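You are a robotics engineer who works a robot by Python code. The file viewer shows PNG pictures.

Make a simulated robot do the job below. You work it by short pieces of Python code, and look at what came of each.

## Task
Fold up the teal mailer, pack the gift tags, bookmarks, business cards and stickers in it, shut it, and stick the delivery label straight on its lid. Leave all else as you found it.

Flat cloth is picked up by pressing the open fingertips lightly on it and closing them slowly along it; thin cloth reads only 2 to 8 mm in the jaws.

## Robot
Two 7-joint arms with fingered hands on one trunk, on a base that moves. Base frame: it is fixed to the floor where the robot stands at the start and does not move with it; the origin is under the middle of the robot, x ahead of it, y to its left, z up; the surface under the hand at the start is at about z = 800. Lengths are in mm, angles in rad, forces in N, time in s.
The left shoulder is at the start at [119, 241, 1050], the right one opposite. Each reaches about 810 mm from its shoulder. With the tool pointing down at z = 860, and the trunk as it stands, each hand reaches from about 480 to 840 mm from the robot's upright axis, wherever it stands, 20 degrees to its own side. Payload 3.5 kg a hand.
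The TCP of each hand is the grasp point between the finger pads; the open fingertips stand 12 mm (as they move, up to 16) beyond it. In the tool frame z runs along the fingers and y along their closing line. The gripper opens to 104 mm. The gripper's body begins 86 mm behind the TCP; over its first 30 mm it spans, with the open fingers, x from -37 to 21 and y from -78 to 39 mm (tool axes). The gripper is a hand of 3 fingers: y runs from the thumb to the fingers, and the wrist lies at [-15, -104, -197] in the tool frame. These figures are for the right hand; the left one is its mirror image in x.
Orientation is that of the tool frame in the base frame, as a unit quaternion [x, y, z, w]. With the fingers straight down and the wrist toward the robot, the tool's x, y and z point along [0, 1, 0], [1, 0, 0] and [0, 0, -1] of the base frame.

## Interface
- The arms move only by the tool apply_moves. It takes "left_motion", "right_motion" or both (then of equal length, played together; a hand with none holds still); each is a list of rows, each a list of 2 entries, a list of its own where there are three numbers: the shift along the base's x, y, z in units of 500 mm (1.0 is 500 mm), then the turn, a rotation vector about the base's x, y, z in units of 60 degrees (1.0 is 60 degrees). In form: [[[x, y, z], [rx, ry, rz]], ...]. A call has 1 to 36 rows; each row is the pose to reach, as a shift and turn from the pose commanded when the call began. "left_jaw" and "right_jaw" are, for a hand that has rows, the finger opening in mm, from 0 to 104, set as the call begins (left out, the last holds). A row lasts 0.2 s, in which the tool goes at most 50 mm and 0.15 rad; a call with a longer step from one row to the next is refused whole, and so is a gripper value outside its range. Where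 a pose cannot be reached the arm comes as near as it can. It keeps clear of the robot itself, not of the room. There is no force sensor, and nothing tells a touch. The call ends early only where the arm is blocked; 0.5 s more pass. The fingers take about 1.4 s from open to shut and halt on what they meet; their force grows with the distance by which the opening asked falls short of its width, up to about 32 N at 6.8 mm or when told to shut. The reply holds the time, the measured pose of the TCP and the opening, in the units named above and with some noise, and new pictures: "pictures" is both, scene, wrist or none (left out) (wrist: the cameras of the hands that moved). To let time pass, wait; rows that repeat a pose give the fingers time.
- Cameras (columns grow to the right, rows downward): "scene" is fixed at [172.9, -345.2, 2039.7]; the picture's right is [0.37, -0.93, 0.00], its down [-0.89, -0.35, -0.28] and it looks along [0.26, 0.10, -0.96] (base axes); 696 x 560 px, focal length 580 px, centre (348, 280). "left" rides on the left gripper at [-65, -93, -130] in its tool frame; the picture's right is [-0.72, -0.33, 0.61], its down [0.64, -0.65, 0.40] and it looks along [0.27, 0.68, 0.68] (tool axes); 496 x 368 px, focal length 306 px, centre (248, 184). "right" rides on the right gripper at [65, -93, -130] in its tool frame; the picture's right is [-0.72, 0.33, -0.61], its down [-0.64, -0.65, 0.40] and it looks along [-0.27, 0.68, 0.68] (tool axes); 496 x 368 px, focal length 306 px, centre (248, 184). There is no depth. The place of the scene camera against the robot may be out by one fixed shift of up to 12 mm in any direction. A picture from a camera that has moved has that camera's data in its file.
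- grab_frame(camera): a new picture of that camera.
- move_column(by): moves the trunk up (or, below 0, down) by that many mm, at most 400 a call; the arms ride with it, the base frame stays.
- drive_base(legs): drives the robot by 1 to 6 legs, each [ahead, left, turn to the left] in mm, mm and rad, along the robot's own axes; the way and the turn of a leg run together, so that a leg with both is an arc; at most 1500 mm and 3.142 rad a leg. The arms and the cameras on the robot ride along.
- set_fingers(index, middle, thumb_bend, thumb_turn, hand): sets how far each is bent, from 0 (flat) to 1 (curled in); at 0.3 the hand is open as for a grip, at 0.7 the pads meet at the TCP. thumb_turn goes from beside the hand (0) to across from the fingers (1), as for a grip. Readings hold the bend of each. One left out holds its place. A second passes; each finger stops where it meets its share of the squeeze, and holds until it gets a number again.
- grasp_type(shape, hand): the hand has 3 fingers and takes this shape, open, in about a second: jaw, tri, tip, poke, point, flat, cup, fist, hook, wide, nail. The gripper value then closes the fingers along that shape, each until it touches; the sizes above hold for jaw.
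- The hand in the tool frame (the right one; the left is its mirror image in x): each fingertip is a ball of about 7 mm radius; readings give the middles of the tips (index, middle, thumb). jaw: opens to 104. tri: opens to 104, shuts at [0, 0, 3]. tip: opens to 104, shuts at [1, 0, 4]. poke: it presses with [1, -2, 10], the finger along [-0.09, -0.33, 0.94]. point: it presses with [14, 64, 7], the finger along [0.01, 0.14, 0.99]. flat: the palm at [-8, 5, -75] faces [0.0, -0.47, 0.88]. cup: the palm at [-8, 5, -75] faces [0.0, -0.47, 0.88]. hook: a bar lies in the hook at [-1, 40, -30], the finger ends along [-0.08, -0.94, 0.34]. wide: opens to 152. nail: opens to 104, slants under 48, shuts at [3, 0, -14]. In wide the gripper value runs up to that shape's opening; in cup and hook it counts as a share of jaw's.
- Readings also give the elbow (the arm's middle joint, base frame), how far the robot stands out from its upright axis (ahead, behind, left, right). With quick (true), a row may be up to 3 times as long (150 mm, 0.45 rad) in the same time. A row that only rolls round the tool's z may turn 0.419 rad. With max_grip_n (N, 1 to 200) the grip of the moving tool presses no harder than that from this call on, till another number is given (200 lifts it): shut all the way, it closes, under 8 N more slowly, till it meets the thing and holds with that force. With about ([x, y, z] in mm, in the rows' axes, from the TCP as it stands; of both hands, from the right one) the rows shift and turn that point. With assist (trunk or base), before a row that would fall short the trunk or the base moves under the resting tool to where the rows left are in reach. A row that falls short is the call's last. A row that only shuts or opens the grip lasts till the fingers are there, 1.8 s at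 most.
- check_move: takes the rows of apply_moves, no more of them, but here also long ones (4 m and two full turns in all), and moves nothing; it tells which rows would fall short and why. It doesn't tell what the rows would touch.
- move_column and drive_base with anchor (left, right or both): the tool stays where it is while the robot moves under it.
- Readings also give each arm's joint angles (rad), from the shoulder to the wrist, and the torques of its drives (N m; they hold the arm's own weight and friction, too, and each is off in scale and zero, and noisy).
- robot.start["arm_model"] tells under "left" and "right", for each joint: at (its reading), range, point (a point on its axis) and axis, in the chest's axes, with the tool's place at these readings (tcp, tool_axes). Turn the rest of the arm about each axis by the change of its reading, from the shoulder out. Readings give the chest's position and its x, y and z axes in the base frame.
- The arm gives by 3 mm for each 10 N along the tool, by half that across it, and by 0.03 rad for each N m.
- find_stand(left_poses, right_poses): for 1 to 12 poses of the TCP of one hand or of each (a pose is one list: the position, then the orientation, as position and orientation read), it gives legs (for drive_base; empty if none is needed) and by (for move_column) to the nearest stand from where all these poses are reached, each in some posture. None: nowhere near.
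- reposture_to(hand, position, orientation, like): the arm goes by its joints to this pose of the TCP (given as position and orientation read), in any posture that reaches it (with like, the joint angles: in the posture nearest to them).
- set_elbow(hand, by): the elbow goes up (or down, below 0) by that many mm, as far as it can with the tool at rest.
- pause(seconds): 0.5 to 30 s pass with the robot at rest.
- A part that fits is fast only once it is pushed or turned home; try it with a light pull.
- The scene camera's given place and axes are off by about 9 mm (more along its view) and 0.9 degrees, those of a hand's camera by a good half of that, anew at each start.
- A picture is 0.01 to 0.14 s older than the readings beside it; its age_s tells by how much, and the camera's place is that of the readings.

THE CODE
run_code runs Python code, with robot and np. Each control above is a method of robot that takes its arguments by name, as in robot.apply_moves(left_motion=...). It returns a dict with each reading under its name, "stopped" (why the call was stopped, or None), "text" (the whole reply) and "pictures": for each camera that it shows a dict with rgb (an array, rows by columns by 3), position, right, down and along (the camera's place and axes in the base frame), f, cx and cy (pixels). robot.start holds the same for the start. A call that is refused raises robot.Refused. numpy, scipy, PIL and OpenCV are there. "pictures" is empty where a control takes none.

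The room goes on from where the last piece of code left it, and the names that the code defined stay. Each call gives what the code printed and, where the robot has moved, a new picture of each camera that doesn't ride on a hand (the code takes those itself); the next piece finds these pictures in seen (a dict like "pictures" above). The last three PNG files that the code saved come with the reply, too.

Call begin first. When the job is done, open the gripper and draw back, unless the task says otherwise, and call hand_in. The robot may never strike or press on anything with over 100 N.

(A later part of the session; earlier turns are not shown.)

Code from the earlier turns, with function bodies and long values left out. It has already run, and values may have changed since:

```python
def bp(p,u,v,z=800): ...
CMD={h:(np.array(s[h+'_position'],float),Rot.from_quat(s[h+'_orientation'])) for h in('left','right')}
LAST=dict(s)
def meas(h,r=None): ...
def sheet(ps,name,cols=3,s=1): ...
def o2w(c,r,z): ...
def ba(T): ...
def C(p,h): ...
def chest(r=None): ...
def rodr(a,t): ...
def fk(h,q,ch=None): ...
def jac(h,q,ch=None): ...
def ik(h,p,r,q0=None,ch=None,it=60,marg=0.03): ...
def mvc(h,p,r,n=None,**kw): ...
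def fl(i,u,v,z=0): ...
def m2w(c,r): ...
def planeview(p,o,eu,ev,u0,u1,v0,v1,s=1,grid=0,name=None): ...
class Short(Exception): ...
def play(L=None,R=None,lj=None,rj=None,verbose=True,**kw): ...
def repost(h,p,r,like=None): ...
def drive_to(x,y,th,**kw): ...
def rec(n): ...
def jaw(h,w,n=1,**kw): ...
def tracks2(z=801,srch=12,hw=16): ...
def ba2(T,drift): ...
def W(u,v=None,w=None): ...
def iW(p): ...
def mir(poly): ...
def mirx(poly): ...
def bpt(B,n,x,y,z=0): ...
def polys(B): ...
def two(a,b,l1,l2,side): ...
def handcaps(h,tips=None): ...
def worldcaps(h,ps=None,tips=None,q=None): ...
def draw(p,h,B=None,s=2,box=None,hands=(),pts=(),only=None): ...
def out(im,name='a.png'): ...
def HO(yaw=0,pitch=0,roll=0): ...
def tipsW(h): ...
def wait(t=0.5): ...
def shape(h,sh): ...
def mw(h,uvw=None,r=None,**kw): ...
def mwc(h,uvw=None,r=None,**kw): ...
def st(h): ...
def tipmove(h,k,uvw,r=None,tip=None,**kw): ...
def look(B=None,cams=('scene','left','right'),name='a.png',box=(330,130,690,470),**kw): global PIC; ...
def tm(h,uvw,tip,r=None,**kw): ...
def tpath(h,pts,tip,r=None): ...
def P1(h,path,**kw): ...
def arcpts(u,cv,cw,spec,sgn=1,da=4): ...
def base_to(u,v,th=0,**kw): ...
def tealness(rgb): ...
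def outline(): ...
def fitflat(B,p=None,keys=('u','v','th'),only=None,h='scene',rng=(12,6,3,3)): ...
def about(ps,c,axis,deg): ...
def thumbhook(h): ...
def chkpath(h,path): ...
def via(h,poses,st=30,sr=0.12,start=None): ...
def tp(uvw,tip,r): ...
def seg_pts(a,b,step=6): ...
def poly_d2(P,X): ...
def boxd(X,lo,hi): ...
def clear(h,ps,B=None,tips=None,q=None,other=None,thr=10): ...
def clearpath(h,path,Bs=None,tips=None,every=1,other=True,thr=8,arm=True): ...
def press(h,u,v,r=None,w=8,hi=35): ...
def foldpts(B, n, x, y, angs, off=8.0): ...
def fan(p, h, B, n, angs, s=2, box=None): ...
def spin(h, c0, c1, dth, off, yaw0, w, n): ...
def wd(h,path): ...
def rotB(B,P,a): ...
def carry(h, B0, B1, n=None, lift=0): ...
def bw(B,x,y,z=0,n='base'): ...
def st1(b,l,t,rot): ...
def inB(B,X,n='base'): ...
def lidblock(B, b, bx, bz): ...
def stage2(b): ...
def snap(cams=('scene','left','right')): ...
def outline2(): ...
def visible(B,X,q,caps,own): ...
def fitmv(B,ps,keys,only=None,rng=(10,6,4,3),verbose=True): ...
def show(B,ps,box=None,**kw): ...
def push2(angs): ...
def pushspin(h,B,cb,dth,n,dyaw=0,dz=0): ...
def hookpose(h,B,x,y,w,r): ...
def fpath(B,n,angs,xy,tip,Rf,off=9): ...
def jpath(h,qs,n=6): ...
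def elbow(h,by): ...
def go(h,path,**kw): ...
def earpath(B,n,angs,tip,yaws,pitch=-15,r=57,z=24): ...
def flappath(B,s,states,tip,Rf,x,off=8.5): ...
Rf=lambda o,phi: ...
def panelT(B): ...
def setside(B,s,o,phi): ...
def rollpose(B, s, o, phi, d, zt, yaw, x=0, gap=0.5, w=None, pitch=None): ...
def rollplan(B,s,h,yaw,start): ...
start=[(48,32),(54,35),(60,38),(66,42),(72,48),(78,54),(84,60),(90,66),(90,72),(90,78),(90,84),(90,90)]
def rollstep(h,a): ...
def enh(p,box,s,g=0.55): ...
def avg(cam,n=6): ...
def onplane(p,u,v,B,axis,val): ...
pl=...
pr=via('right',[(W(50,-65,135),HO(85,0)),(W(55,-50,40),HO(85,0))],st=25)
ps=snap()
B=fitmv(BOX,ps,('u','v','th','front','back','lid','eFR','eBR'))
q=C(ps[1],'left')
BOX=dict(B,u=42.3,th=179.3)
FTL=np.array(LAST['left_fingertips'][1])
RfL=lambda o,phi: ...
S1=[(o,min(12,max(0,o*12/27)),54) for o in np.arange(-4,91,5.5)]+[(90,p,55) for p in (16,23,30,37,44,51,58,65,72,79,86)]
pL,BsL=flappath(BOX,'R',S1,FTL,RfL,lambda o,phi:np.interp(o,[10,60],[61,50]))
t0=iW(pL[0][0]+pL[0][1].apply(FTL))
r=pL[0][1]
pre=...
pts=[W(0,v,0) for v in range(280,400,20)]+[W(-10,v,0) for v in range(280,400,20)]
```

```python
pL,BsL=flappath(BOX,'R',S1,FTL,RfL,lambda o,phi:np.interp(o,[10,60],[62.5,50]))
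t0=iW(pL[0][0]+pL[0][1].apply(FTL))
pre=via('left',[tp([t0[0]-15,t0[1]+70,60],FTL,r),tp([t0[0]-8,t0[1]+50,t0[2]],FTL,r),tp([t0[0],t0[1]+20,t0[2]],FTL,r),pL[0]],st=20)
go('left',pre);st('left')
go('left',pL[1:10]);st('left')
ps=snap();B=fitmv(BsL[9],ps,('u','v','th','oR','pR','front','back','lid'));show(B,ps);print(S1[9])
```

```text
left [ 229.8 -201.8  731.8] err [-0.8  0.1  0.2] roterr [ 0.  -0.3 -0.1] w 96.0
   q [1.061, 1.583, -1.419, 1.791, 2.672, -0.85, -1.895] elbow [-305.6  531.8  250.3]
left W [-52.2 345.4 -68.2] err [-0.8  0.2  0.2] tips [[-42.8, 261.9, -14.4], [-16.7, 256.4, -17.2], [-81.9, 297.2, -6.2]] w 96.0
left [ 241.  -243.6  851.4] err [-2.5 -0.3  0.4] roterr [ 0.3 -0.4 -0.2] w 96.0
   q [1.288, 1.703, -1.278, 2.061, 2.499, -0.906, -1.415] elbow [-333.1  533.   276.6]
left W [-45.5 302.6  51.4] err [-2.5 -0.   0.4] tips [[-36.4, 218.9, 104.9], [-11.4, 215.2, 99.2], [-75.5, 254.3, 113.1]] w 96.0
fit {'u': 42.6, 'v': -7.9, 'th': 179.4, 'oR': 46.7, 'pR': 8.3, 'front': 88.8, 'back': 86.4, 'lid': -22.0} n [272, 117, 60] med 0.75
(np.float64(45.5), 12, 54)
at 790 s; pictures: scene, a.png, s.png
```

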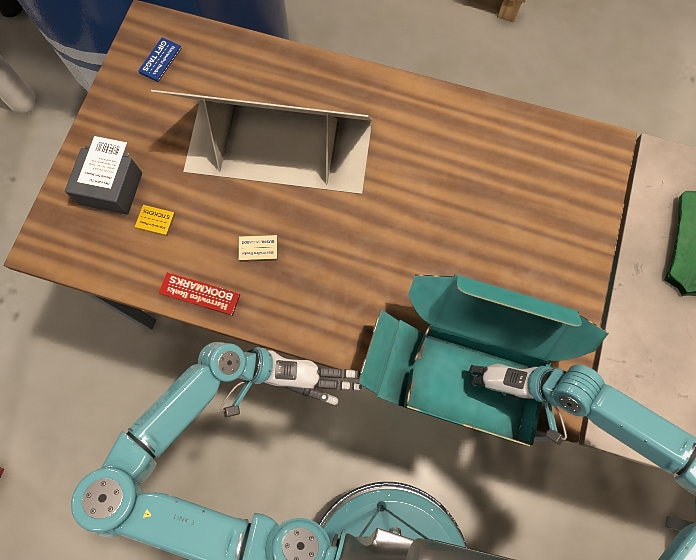

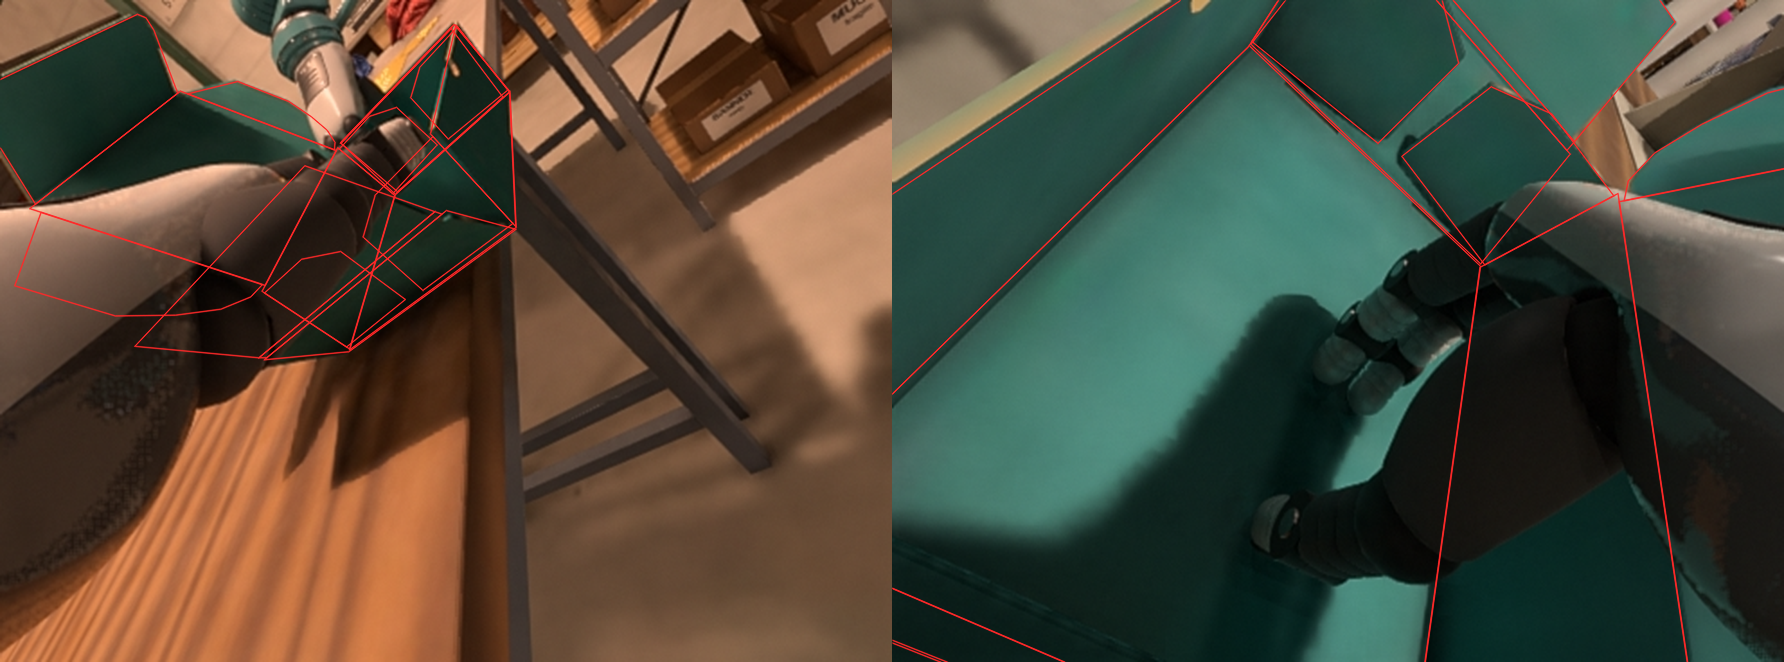

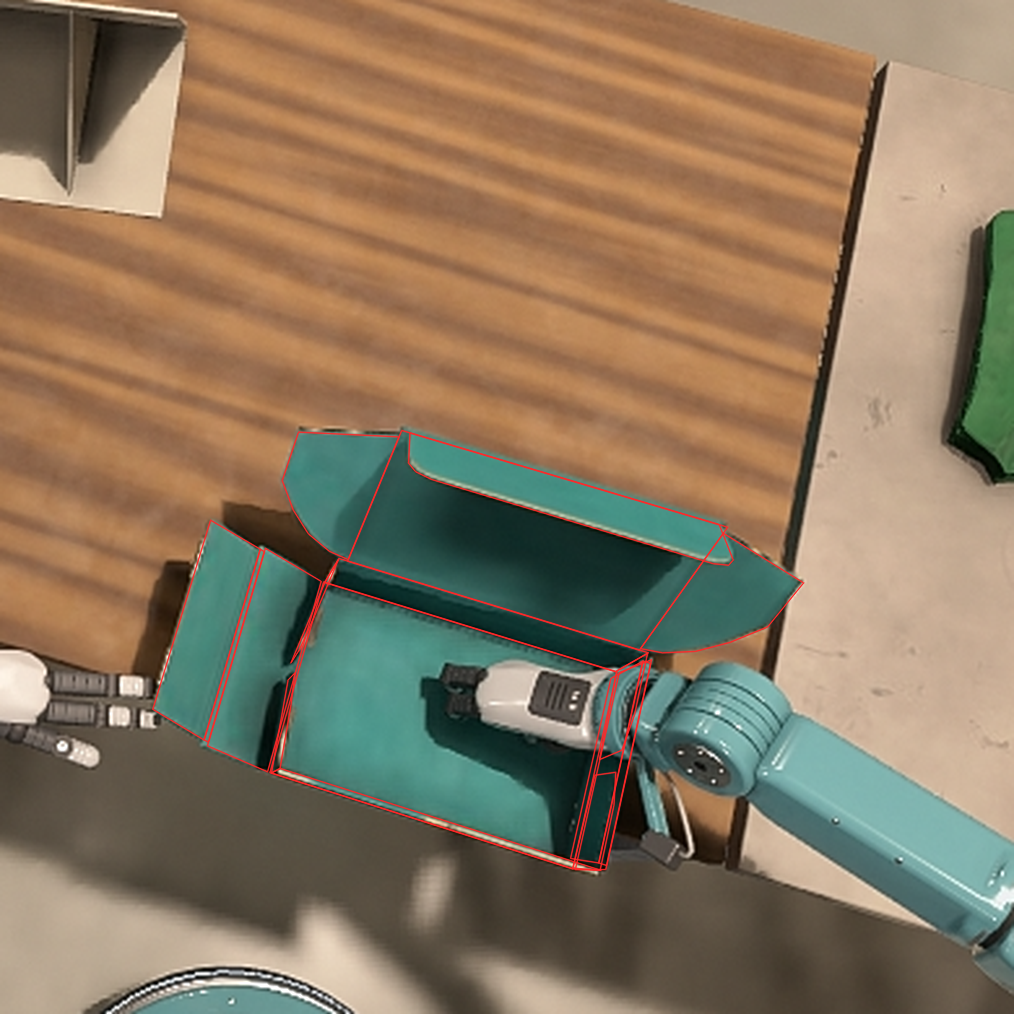

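```python
go('left',pL[10:19]);st('left')
ps=snap();B=fitmv(dict(BsL[18],eFR=90,eBR=90),ps,('u','v','th','oR','pR','front','back','lid'))
sheet([draw(p,p['cam'],B,1.8) for p in ps[1:]],'b.png',2)
assert abs(B['u']-42.5)<4 and abs(B['v']+7.5)<5 and B['back']>82
go('left',pL[19:27]);st('left')
ps=snap();B=fitmv(dict(BsL[26],eFR=90,eBR=90),ps,('u','v','th','oR','pR','front','back','lid'));show(B,ps);print(S1[26])
```

```text
left [ 256.7 -344.4  889. ] err [-0.1  0.5  0.1] roterr [ 0.  -0.3 -0.1] w 96.0
   q [1.321, 1.538, -1.124, 2.306, 2.173, -0.759, -0.848] elbow [-288.6  529.7  258.2]
left W [-40.8 200.7  89. ] err [-0.1  0.5  0.1] tips [[-31.4, 117.3, 142.8], [-5.5, 110.9, 144.1], [-70.5, 152.6, 151.0]] w 96.0
fit {'u': 41.4, 'v': -8.7, 'th': 179.6, 'oR': 88.8, 'pR': 15.6, 'front': 89.3, 'back': 85.0, 'lid': -20.2} n [203, 113, 51] med 0.7
left [ 262.6 -389.5  858.8] err [1.4 0.6 1.1] roterr [-0.4 -0.5 -0.1] w 96.0
   q [1.272, 1.396, -1.176, 2.356, 1.888, -0.648, -0.627] elbow [-252.6  523.4  226.7]
left W [-39.7 155.3  58.8] err [1.5 0.5 1.1] tips [[-30.5, 72.2, 113.3], [-5.6, 66.7, 110.9], [-69.6, 107.6, 121.1]] w 96.0
fit {'u': 42.1, 'v': -7.9, 'th': 179.6, 'oR': 90.0, 'pR': 69.8, 'front': 88.8, 'back': 86.5, 'lid': -22.1} n [186, 74, 57] med 0.7
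(90, 72, 55)
at 794 s; pictures: scene, b.png, a.png, s.png
```

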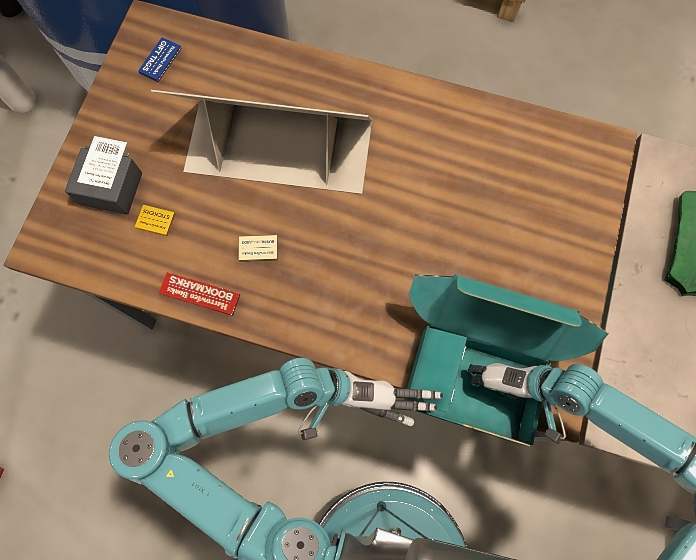

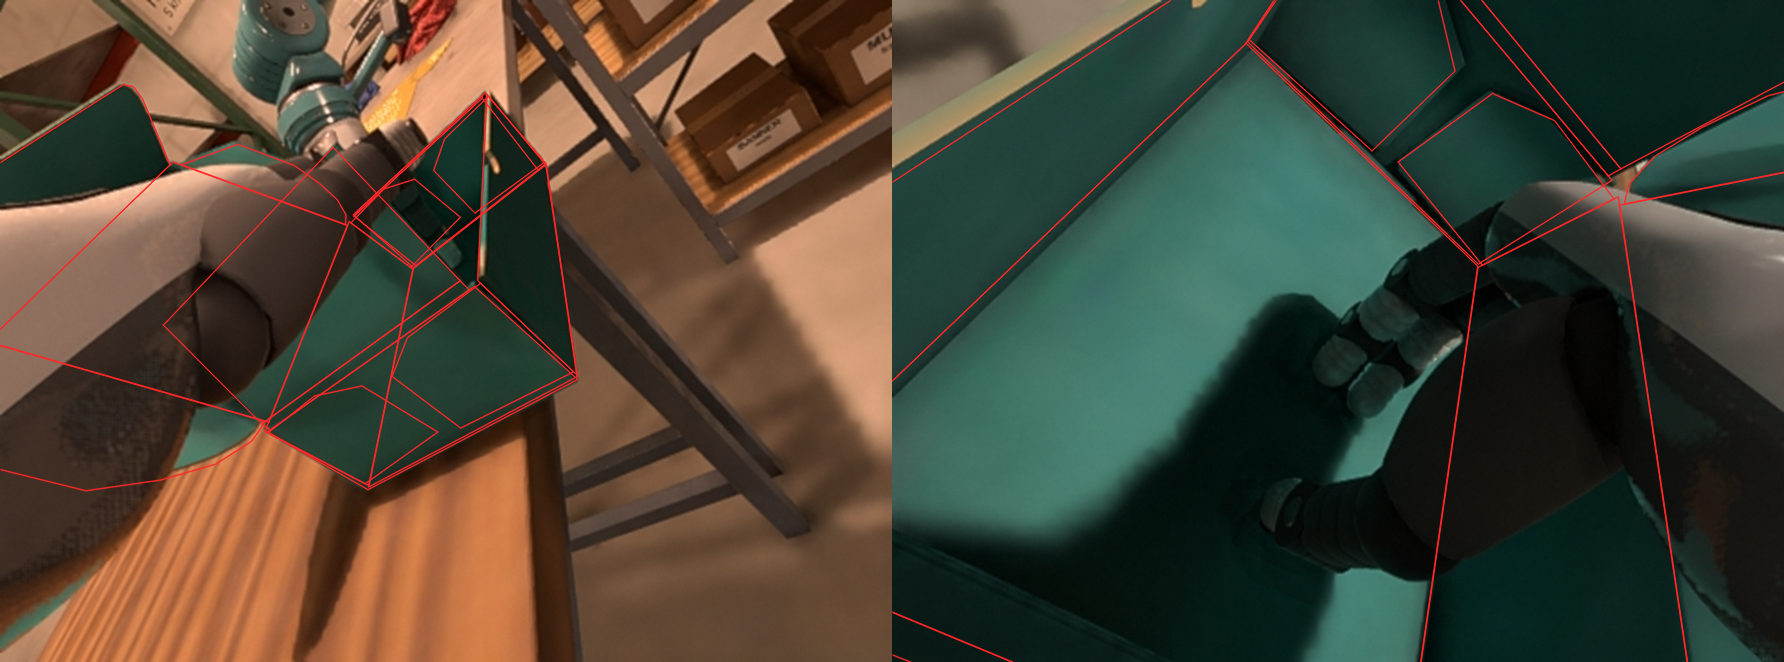

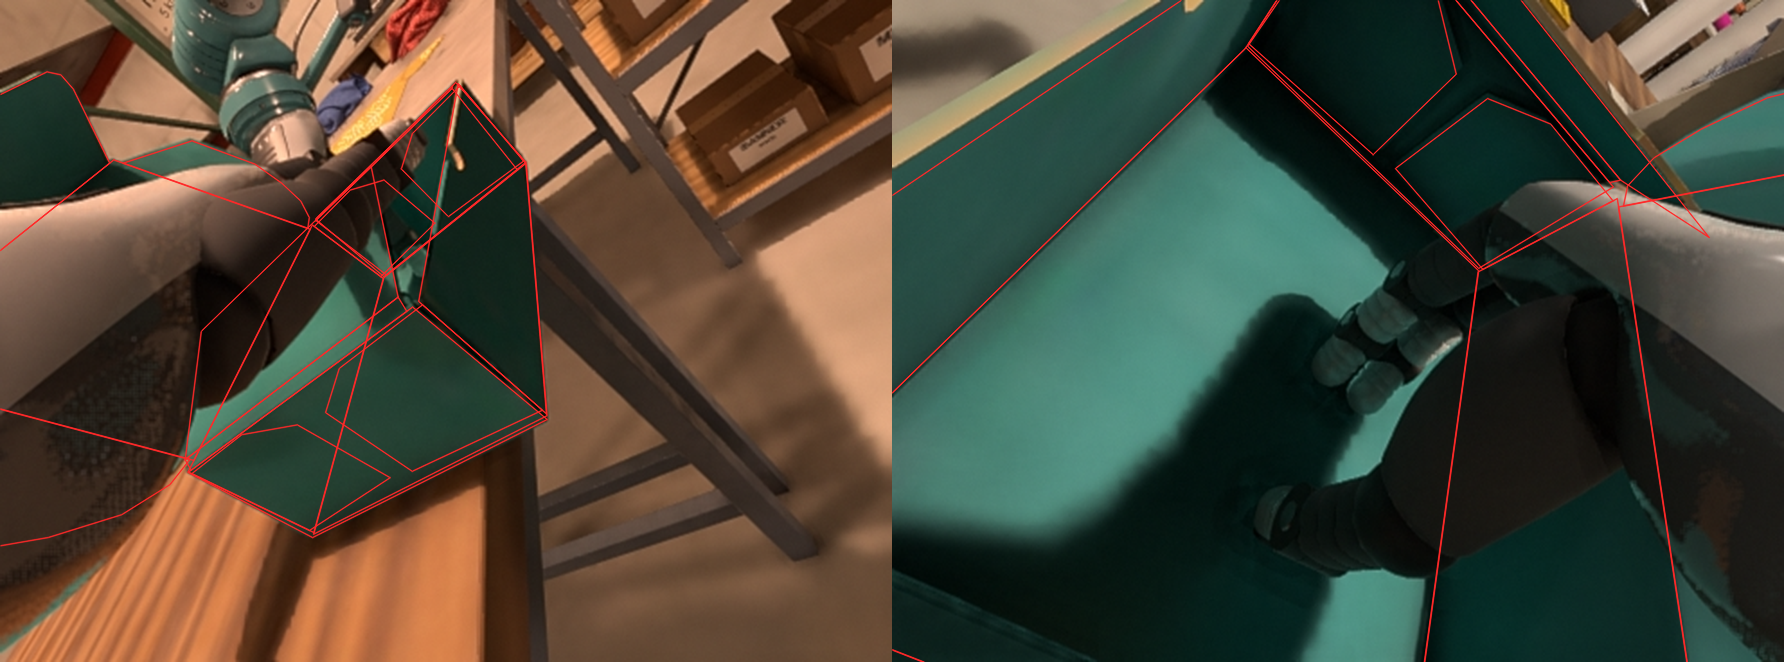

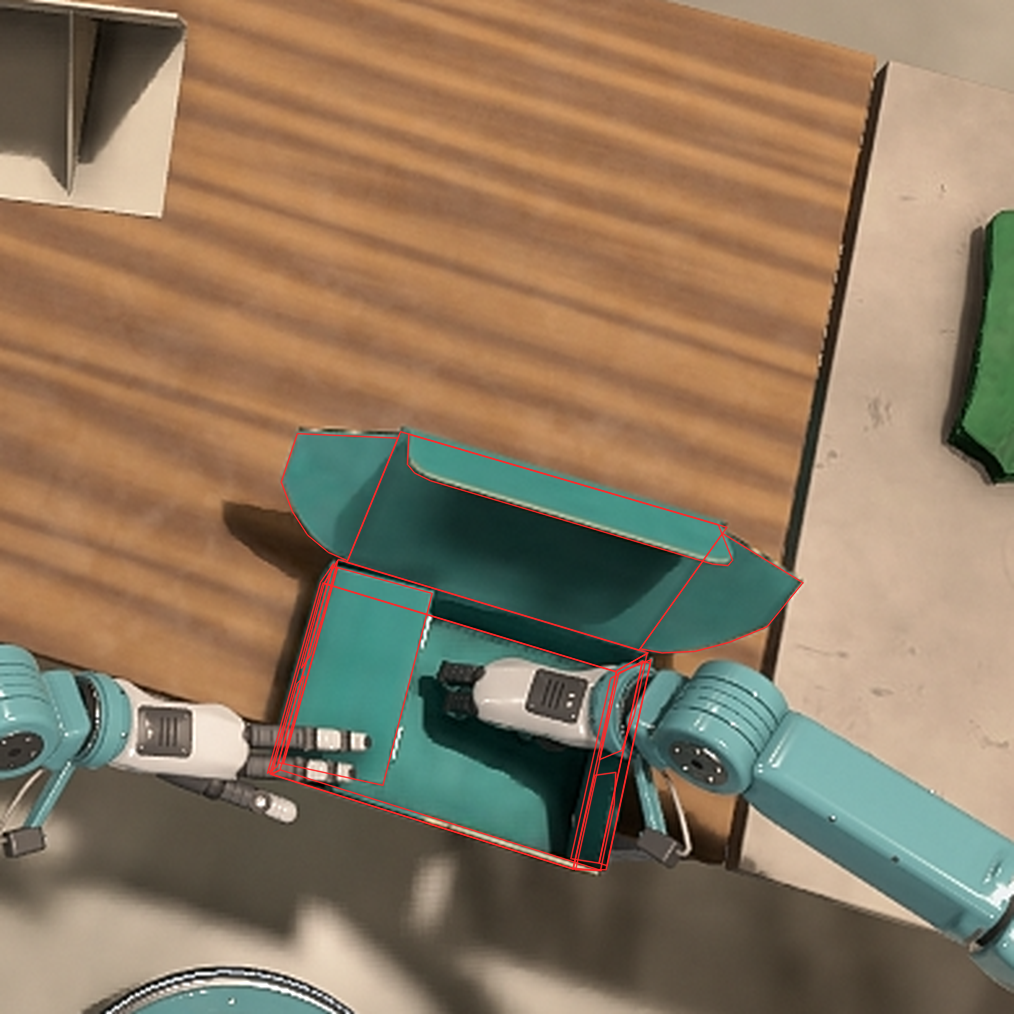

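```python
go('left',pL[27:])
Bb=dict(B,eFR=90,eBR=90)
S5=[(90,p,55) for p in (80,70,60)]+[(84,55,55),(77,50,55),(70,45,55),(63,40,55),(56,35,55),(49,30,55),(42,25,55),(35,20,55)]
p5,Bs5=flappath(Bb,'R',S5,FTL,RfL,50)
go('left',p5)
shape('left','jaw');jaw('left',61,max_grip_n=10);wait(0.5);st('right')
ps=snap();B=fitmv(setside(Bb,'R',65,43),ps,('u','v','th','oR','pR','front','back','lid'));BOX=dict(B)
A,Rr,w0=rollplan(BOX,'R','left',-86,start)
p0=A[0][0];c=iW(p0[0]);print(c,w0,A[0][2])
pre=via('left',[(W(c[0]-20,c[1]+50,c[2]+5),p0[1]),p0],st=25)
clearpath('left',pre,BOX);clearpath('left',[a[0] for a in A],[a[3] for a in A])
for a in Rr[:5]: print(clear('right',meas('right'),a[3],thr=40).get(('f0','iR')),end=' ')
allp=pre+[a[0] for a in A+Rr];print(wd('left',allp),chkpath('left',allp),len(allp))
show(B,ps)
```

```text
left [ 261.4 -394.7  847.1] err [-0.2  0.5  2.7] roterr [-0.3 -0.4  0. ] w 96.0
   q [1.311, 1.381, -1.271, 2.353, 1.848, -0.606, -0.621] elbow [-248.3  519.7  228.7]
left [ 243.8 -231.7  837.8] err [-0.7  0.3 -1.1] roterr [ 0.  -0.3 -0.2] w 96.0
   q [1.244, 1.693, -1.283, 2.007, 2.531, -0.915, -1.494] elbow [-327.6  532.9  278.4]
right W [ 56.1 -46.6  14.4] err [ 1.1  3.4 10.4] tips [[53.1, -17.9, 10.7], [69.6, -20.5, 10.5], [53.3, -73.9, 11.0]] w 40.6
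fit {'u': 42.3, 'v': -7.2, 'th': 179.3, 'oR': 67.0, 'pR': 36.7, 'front': 89.3, 'back': 85.5, 'lid': -20.7} n [260, 132, 57] med 0.68
[ 42.6 226.6 104.1] 61.29416974810265 -26.2244949765602
left clear: {}
left clear: {'f0tip-iR': (-1.3, 4), 'f1tip-iR': (-0.1, 0), 'thtip-oR': (1.5, 11), 'thtip-eFR': (4.6, 11)}
35.1 33.0 34.0 38.3 None (371, 421) True 32
at 801 s; pictures: scene, a.png, s.png
```

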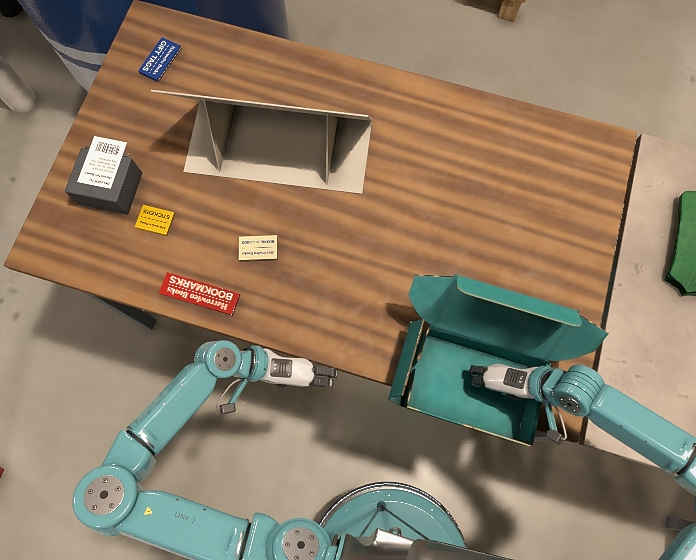

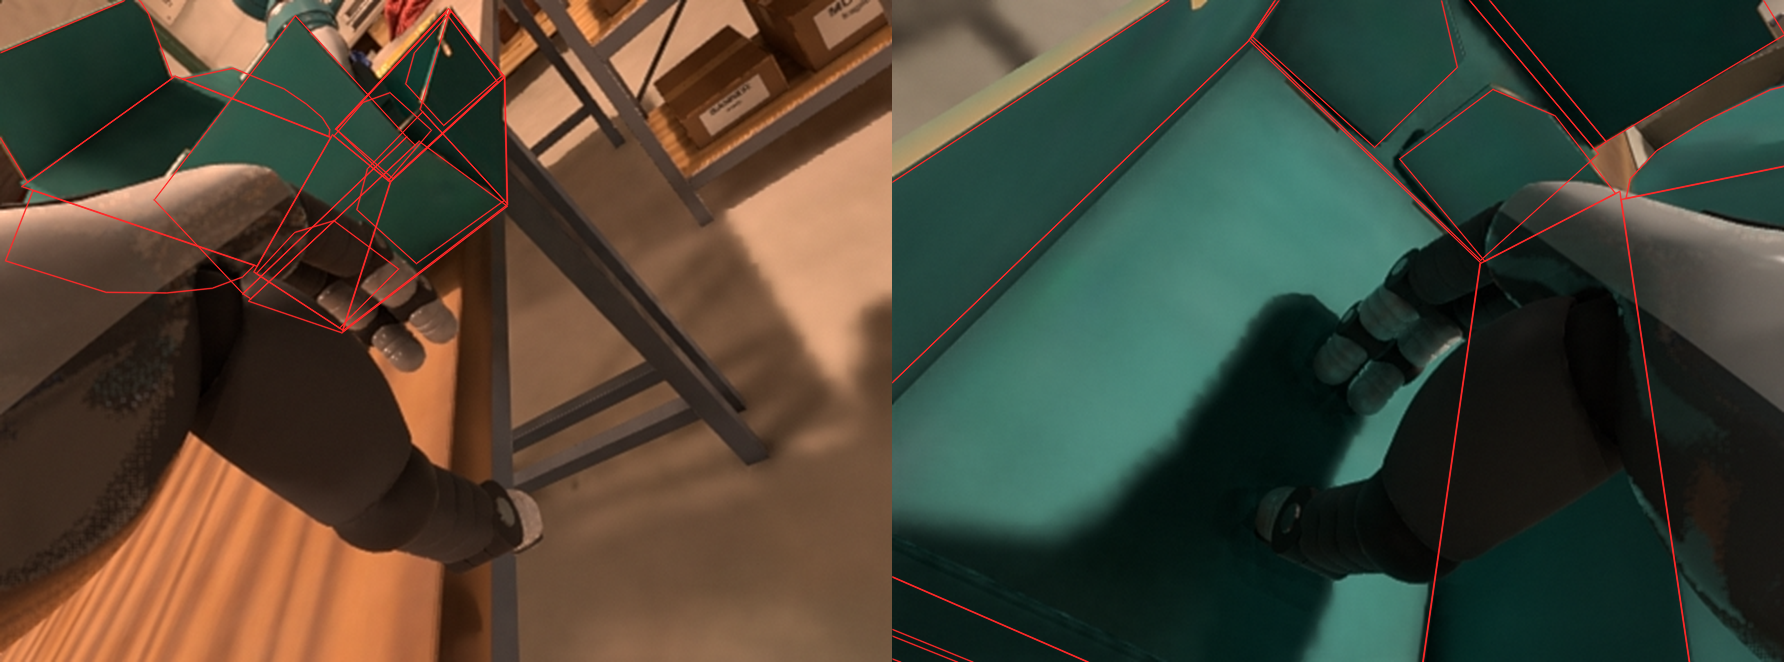

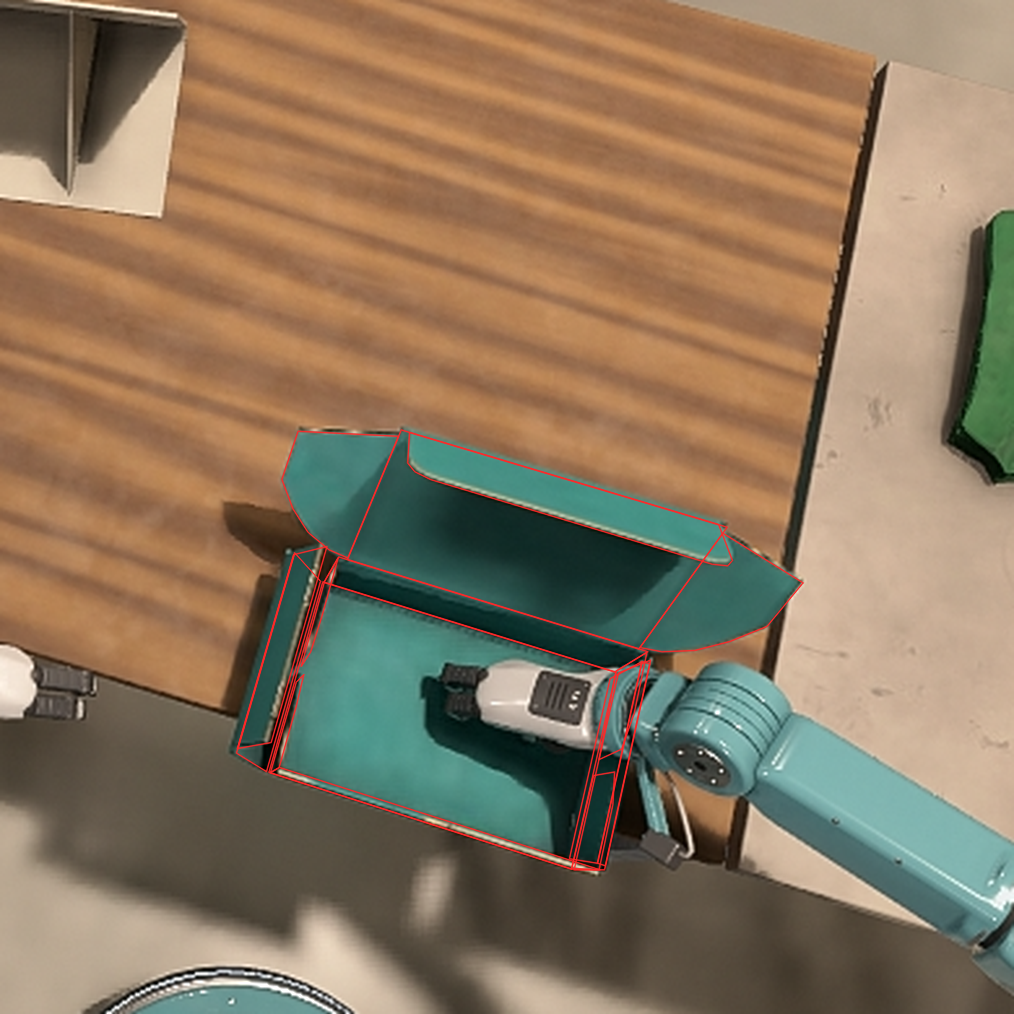

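```python
go('left',pre,lj=w0)
go('left',[a[0] for a in A[1:]]);st('left')
for a in Rr[:3]: rollstep('left',a)
st('left')
ps=snap();B=fitmv(Rr[2][3],ps,('u','v','th','oR','pR','front','back','lid'));show(B,ps)
```

```text
left [ 337.5 -309.4  904.8] err [0.7 0.4 0.7] roterr [-0.2 -0.1  0.1] w 61.2
   q [1.447, 1.26, -1.189, 1.758, 2.489, -1.115, -1.283] elbow [-213.3  508.3  230.6]
left [ 349.5 -439.6  879.2] err [0.1 1.3 0.7] roterr [-0.3 -0.2  0.1] w 61.1
   q [1.449, 1.016, -1.274, 1.92, 2.22, -0.791, -0.993] elbow [-154.5  474.9  202. ]
left W [41.3 96.1 79.2] err [0.2 1.3 0.7] tips [[36.9, 60.6, 91.7], [54.3, 62.4, 92.2], [39.3, 129.8, 58.5]] w 61.1
left W [40.8 96.5 62.1] err [-0.3  1.9  1. ] tips [[36.2, 62.3, 69.6], [53.9, 62.0, 70.3], [38.8, 129.3, 47.9]] w 57.3
fit {'u': 39.3, 'v': -6.8, 'th': 179.4, 'oR': 91.5, 'pR': 109.6, 'front': 90.2, 'back': 83.0, 'lid': -17.9} n [209, 128, 46] med 0.89
at 809 s; pictures: scene, a.png, s.png
```

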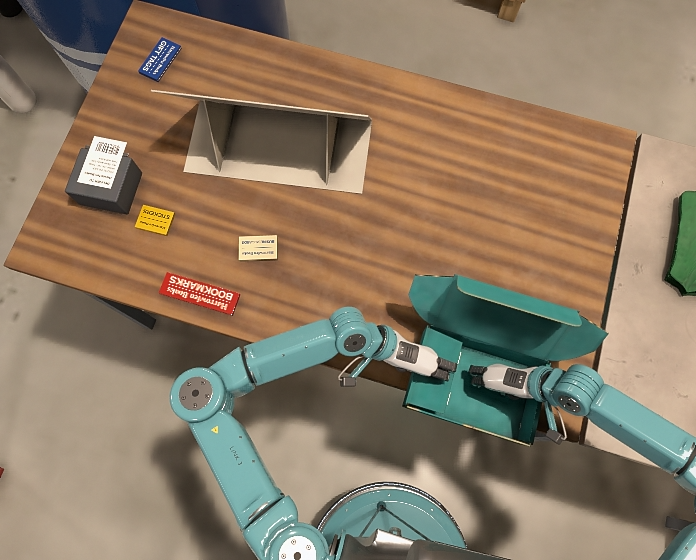

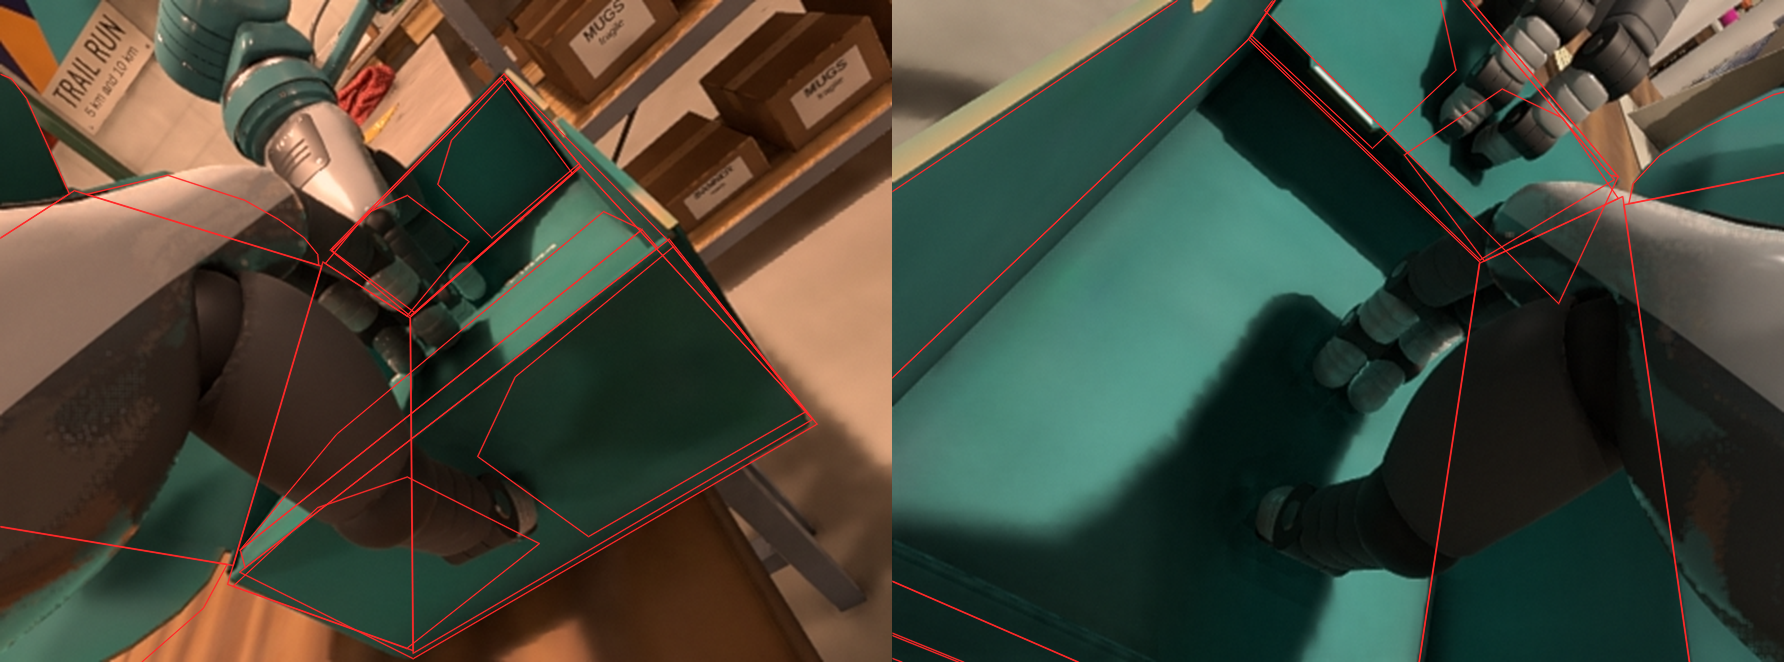

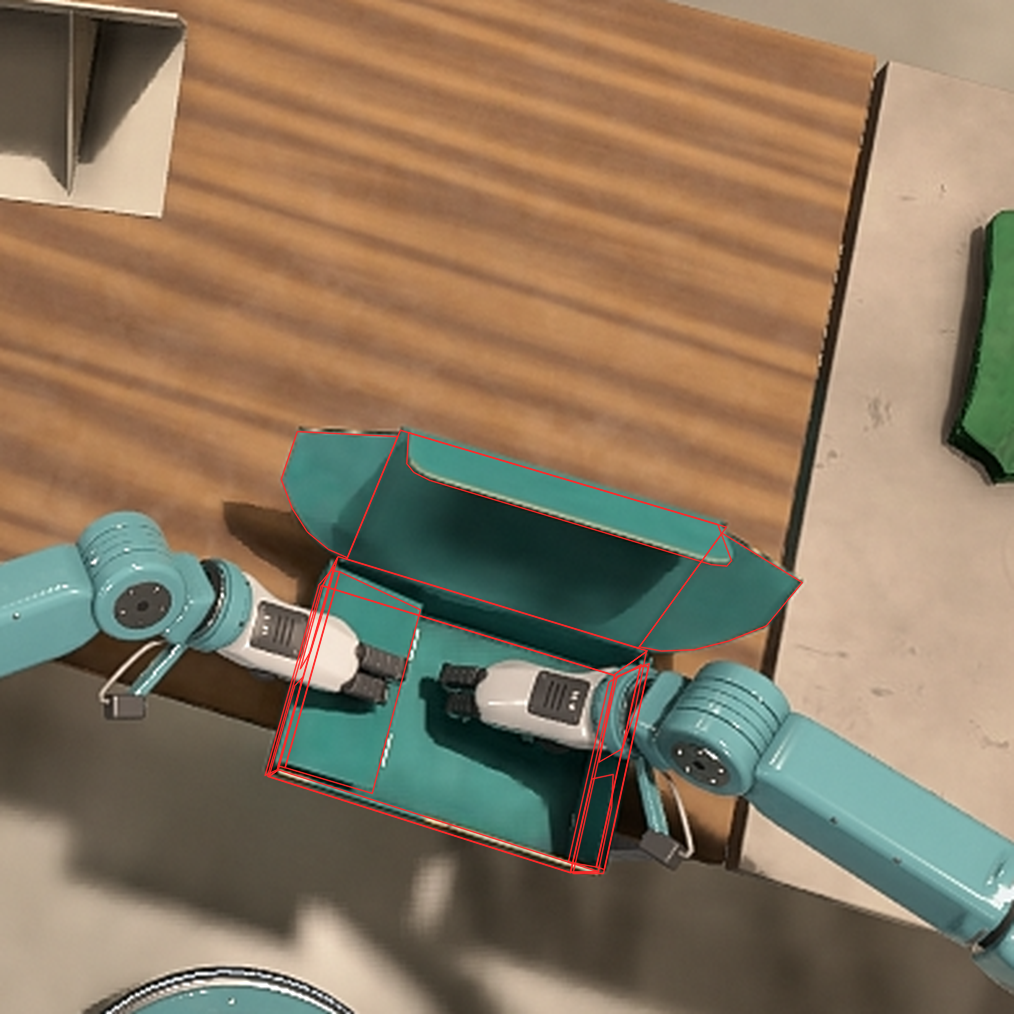

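```python
for a in Rr[3:9]: rollstep('left',a)
st('left')
Bm=dict(BOX)
a1=rollpose(Bm,'R',90,157,67,17,-86,gap=1.5)
jaw('left',a1[1])
a1=rollpose(Bm,'R',90,157,67,17,-86,gap=1.5,w=a1[1],pitch=3);print(iW(a1[0][0]),a1[1])
mw('left',iW(a1[0][0]),a1[0][1],verbose=False,st=4,sr=0.06);st('left')
c=iW(a1[0][0]);r=a1[0][1]
mw('left',[c[0],c[1],21.5],r,verbose=False,st=3);st('left')
ps=snap();B=fitmv(a1[3],ps,('u','v','th','oR','pR','front','back','lid'));show(B,ps)
```

```text
left W [ 40.9 106.9  36.4] err [-1.2  0.9  2.1] tips [[36.0, 87.1, 34.1], [53.5, 85.0, 36.2], [39.1, 125.9, 31.7]] w 28.3
[ 41.9 103.4  27. ] 35.04451059237062
left W [ 42.4 103.8  27.7] err [0.5 0.4 0.7] tips [[37.8, 80.6, 23.4], [55.3, 80.7, 22.6], [41.4, 127.1, 25.5]] w 32.9
left W [ 41.8 104.3  20.8] err [-0.2  0.9 -0.7] tips [[37.1, 80.2, 16.2], [54.8, 81.2, 15.8], [40.2, 127.3, 19.7]] w 33.7
fit {'u': 40.9, 'v': -6.5, 'th': 179.3, 'oR': 89.7, 'pR': 154.1, 'front': 89.1, 'back': 85.2, 'lid': -20.5} n [199, 53, 30] med 0.67
at 821 s; pictures: scene, a.png, s.png
```

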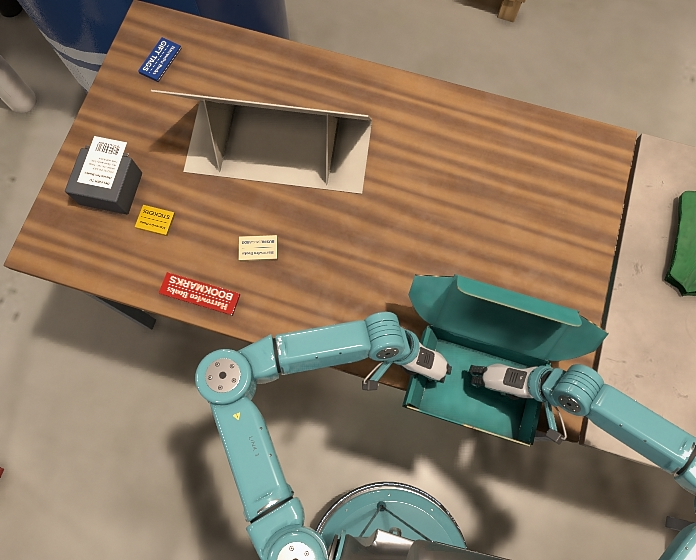

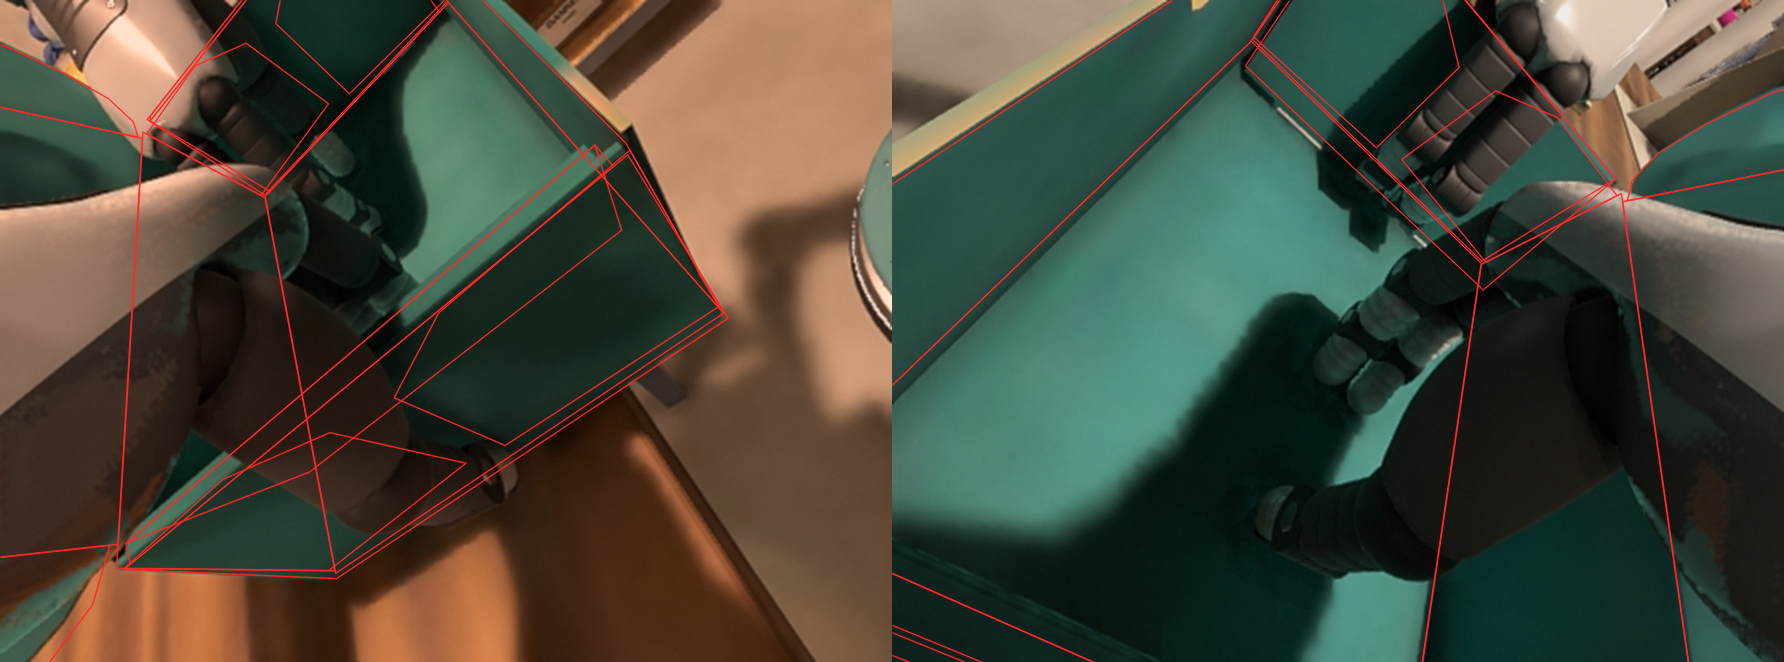

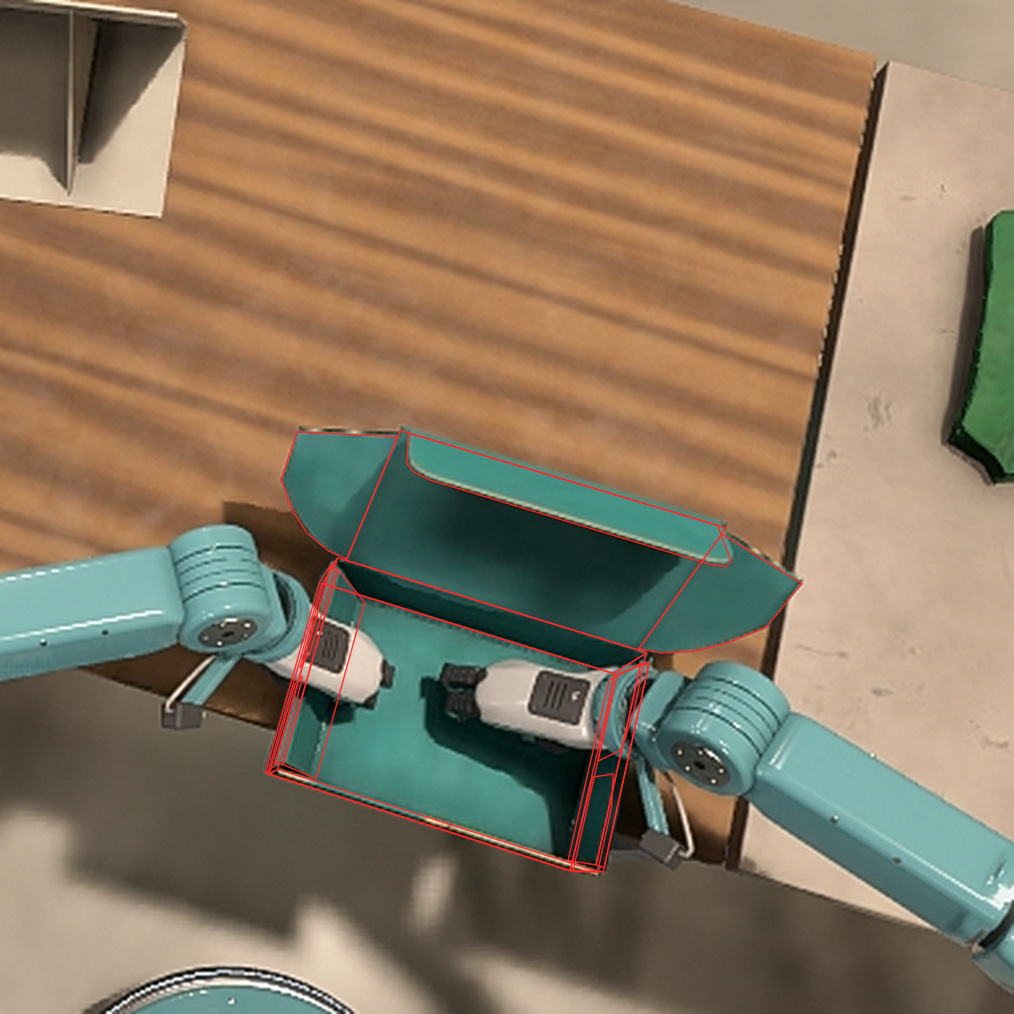

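```python
mw('left',[41.9,107,21.5],r,verbose=False,st=3)
jaw('left',0,max_grip_n=10);st('left')
c=iW(CMD['right'][0]);mw('right',[c[0],c[1]+2,24],st=5,verbose=False)
jaw('left',0,max_grip_n=20);st('left')
jaw('left',0,max_grip_n=200);wait(0.5);st('left')
pr=avg('right');out(enh(pr,(170,0,350,160),6),'c.png')
```

```text
left W [ 42.  108.9  21.1] err [ 0.1  1.9 -0.4] tips [[37.1, 86.9, 15.8], [54.9, 85.4, 15.8], [40.7, 127.4, 19.1]] w 26.8
left W [ 40.8 109.2  21.7] err [-1.1  2.2  0.2] tips [[34.5, 90.2, 18.2], [51.9, 88.5, 18.2], [38.8, 122.1, 21.0]] w 24.0
left W [ 40.7 109.2  21.5] err [-1.2  2.2  0. ] tips [[33.0, 97.0, 18.1], [52.2, 94.9, 18.8], [38.8, 114.0, 22.0]] w 14.6
at 828 s; pictures: scene, c.png
```

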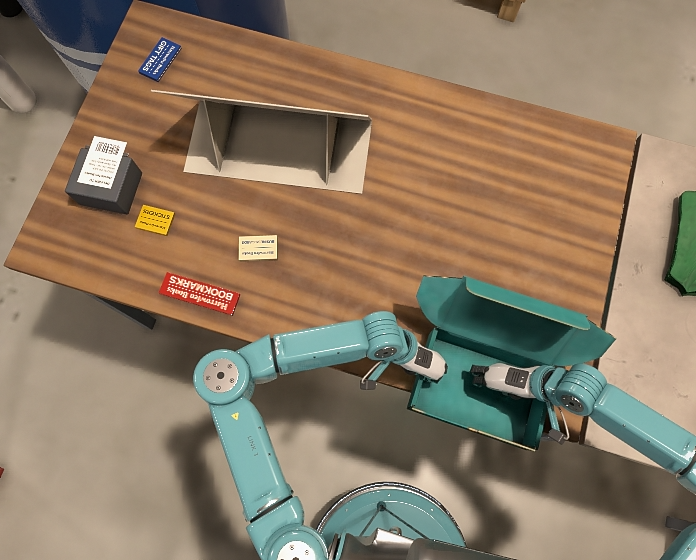

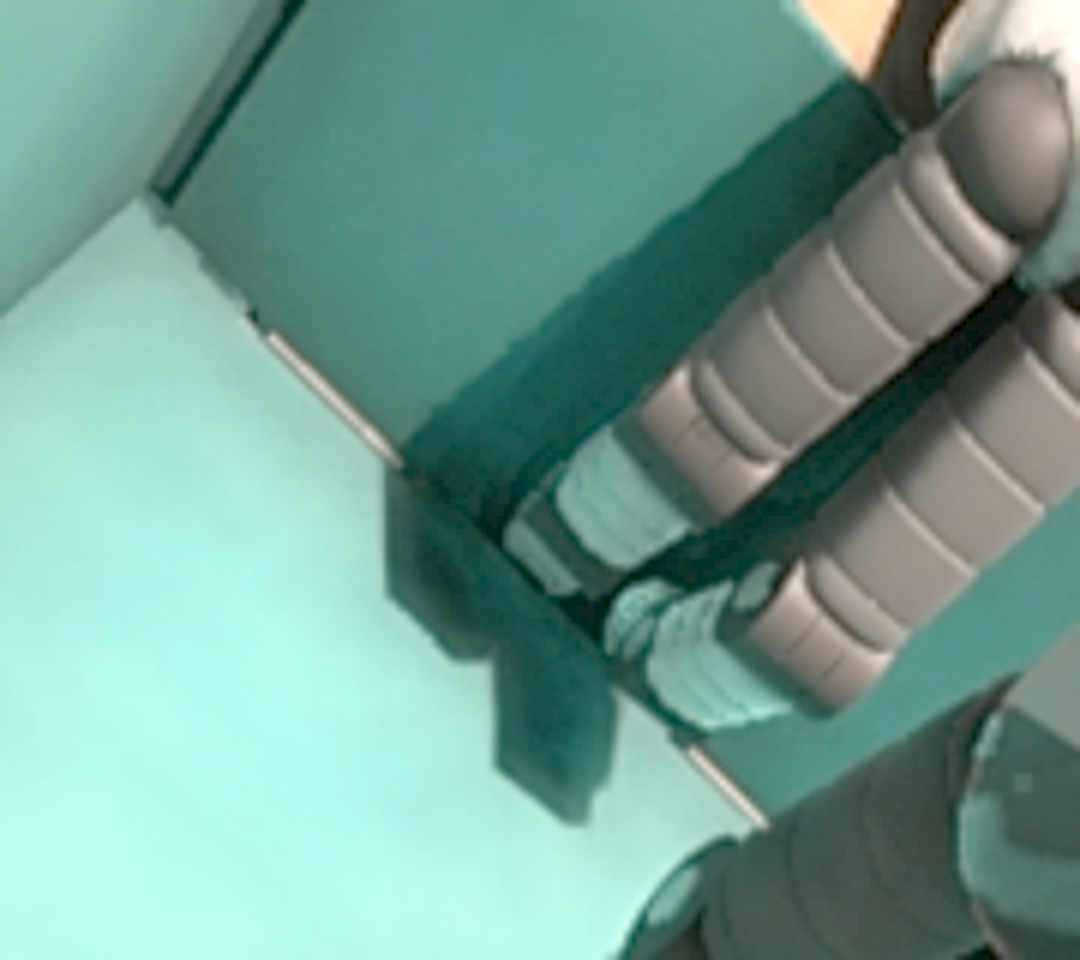

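```python
jaw('left',40);st('left')
go('left',via('left',[(W(41,107,112),r),(W(30,170,140),HO(-80,-5))],st=20))
ps=snap();B=fitmv(dict(setside(Bm,'R',90,180),v=-19,u=39,th=177),ps,('u','v','th','front','back','lid'));show(B,ps)
pr=avg('right');out(enh(pr,(170,0,350,160),6),'c.png')
```

```text
left W [ 40.9 109.   21.7] err [-1.   2.   0.2] tips [[35.3, 81.3, 16.4], [53.7, 83.2, 16.6], [38.6, 137.1, 20.6]] w 40.7
left [ 329.7 -364.4  939.1] err [-0.7  3.  -0.9] roterr [-0.2 -0.2 -0. ] w 40.8
   q [1.833, 1.126, -1.367, 2.011, 2.026, -1.112, -0.557] elbow [-171.4  491.3  273. ]
fit {'u': 36.2, 'v': -20.3, 'th': 178.3, 'front': 90.3, 'back': 84.3, 'lid': -19.4} n [190, 149, 43] med 0.76
at 831 s; pictures: scene, a.png, s.png, c.png
```

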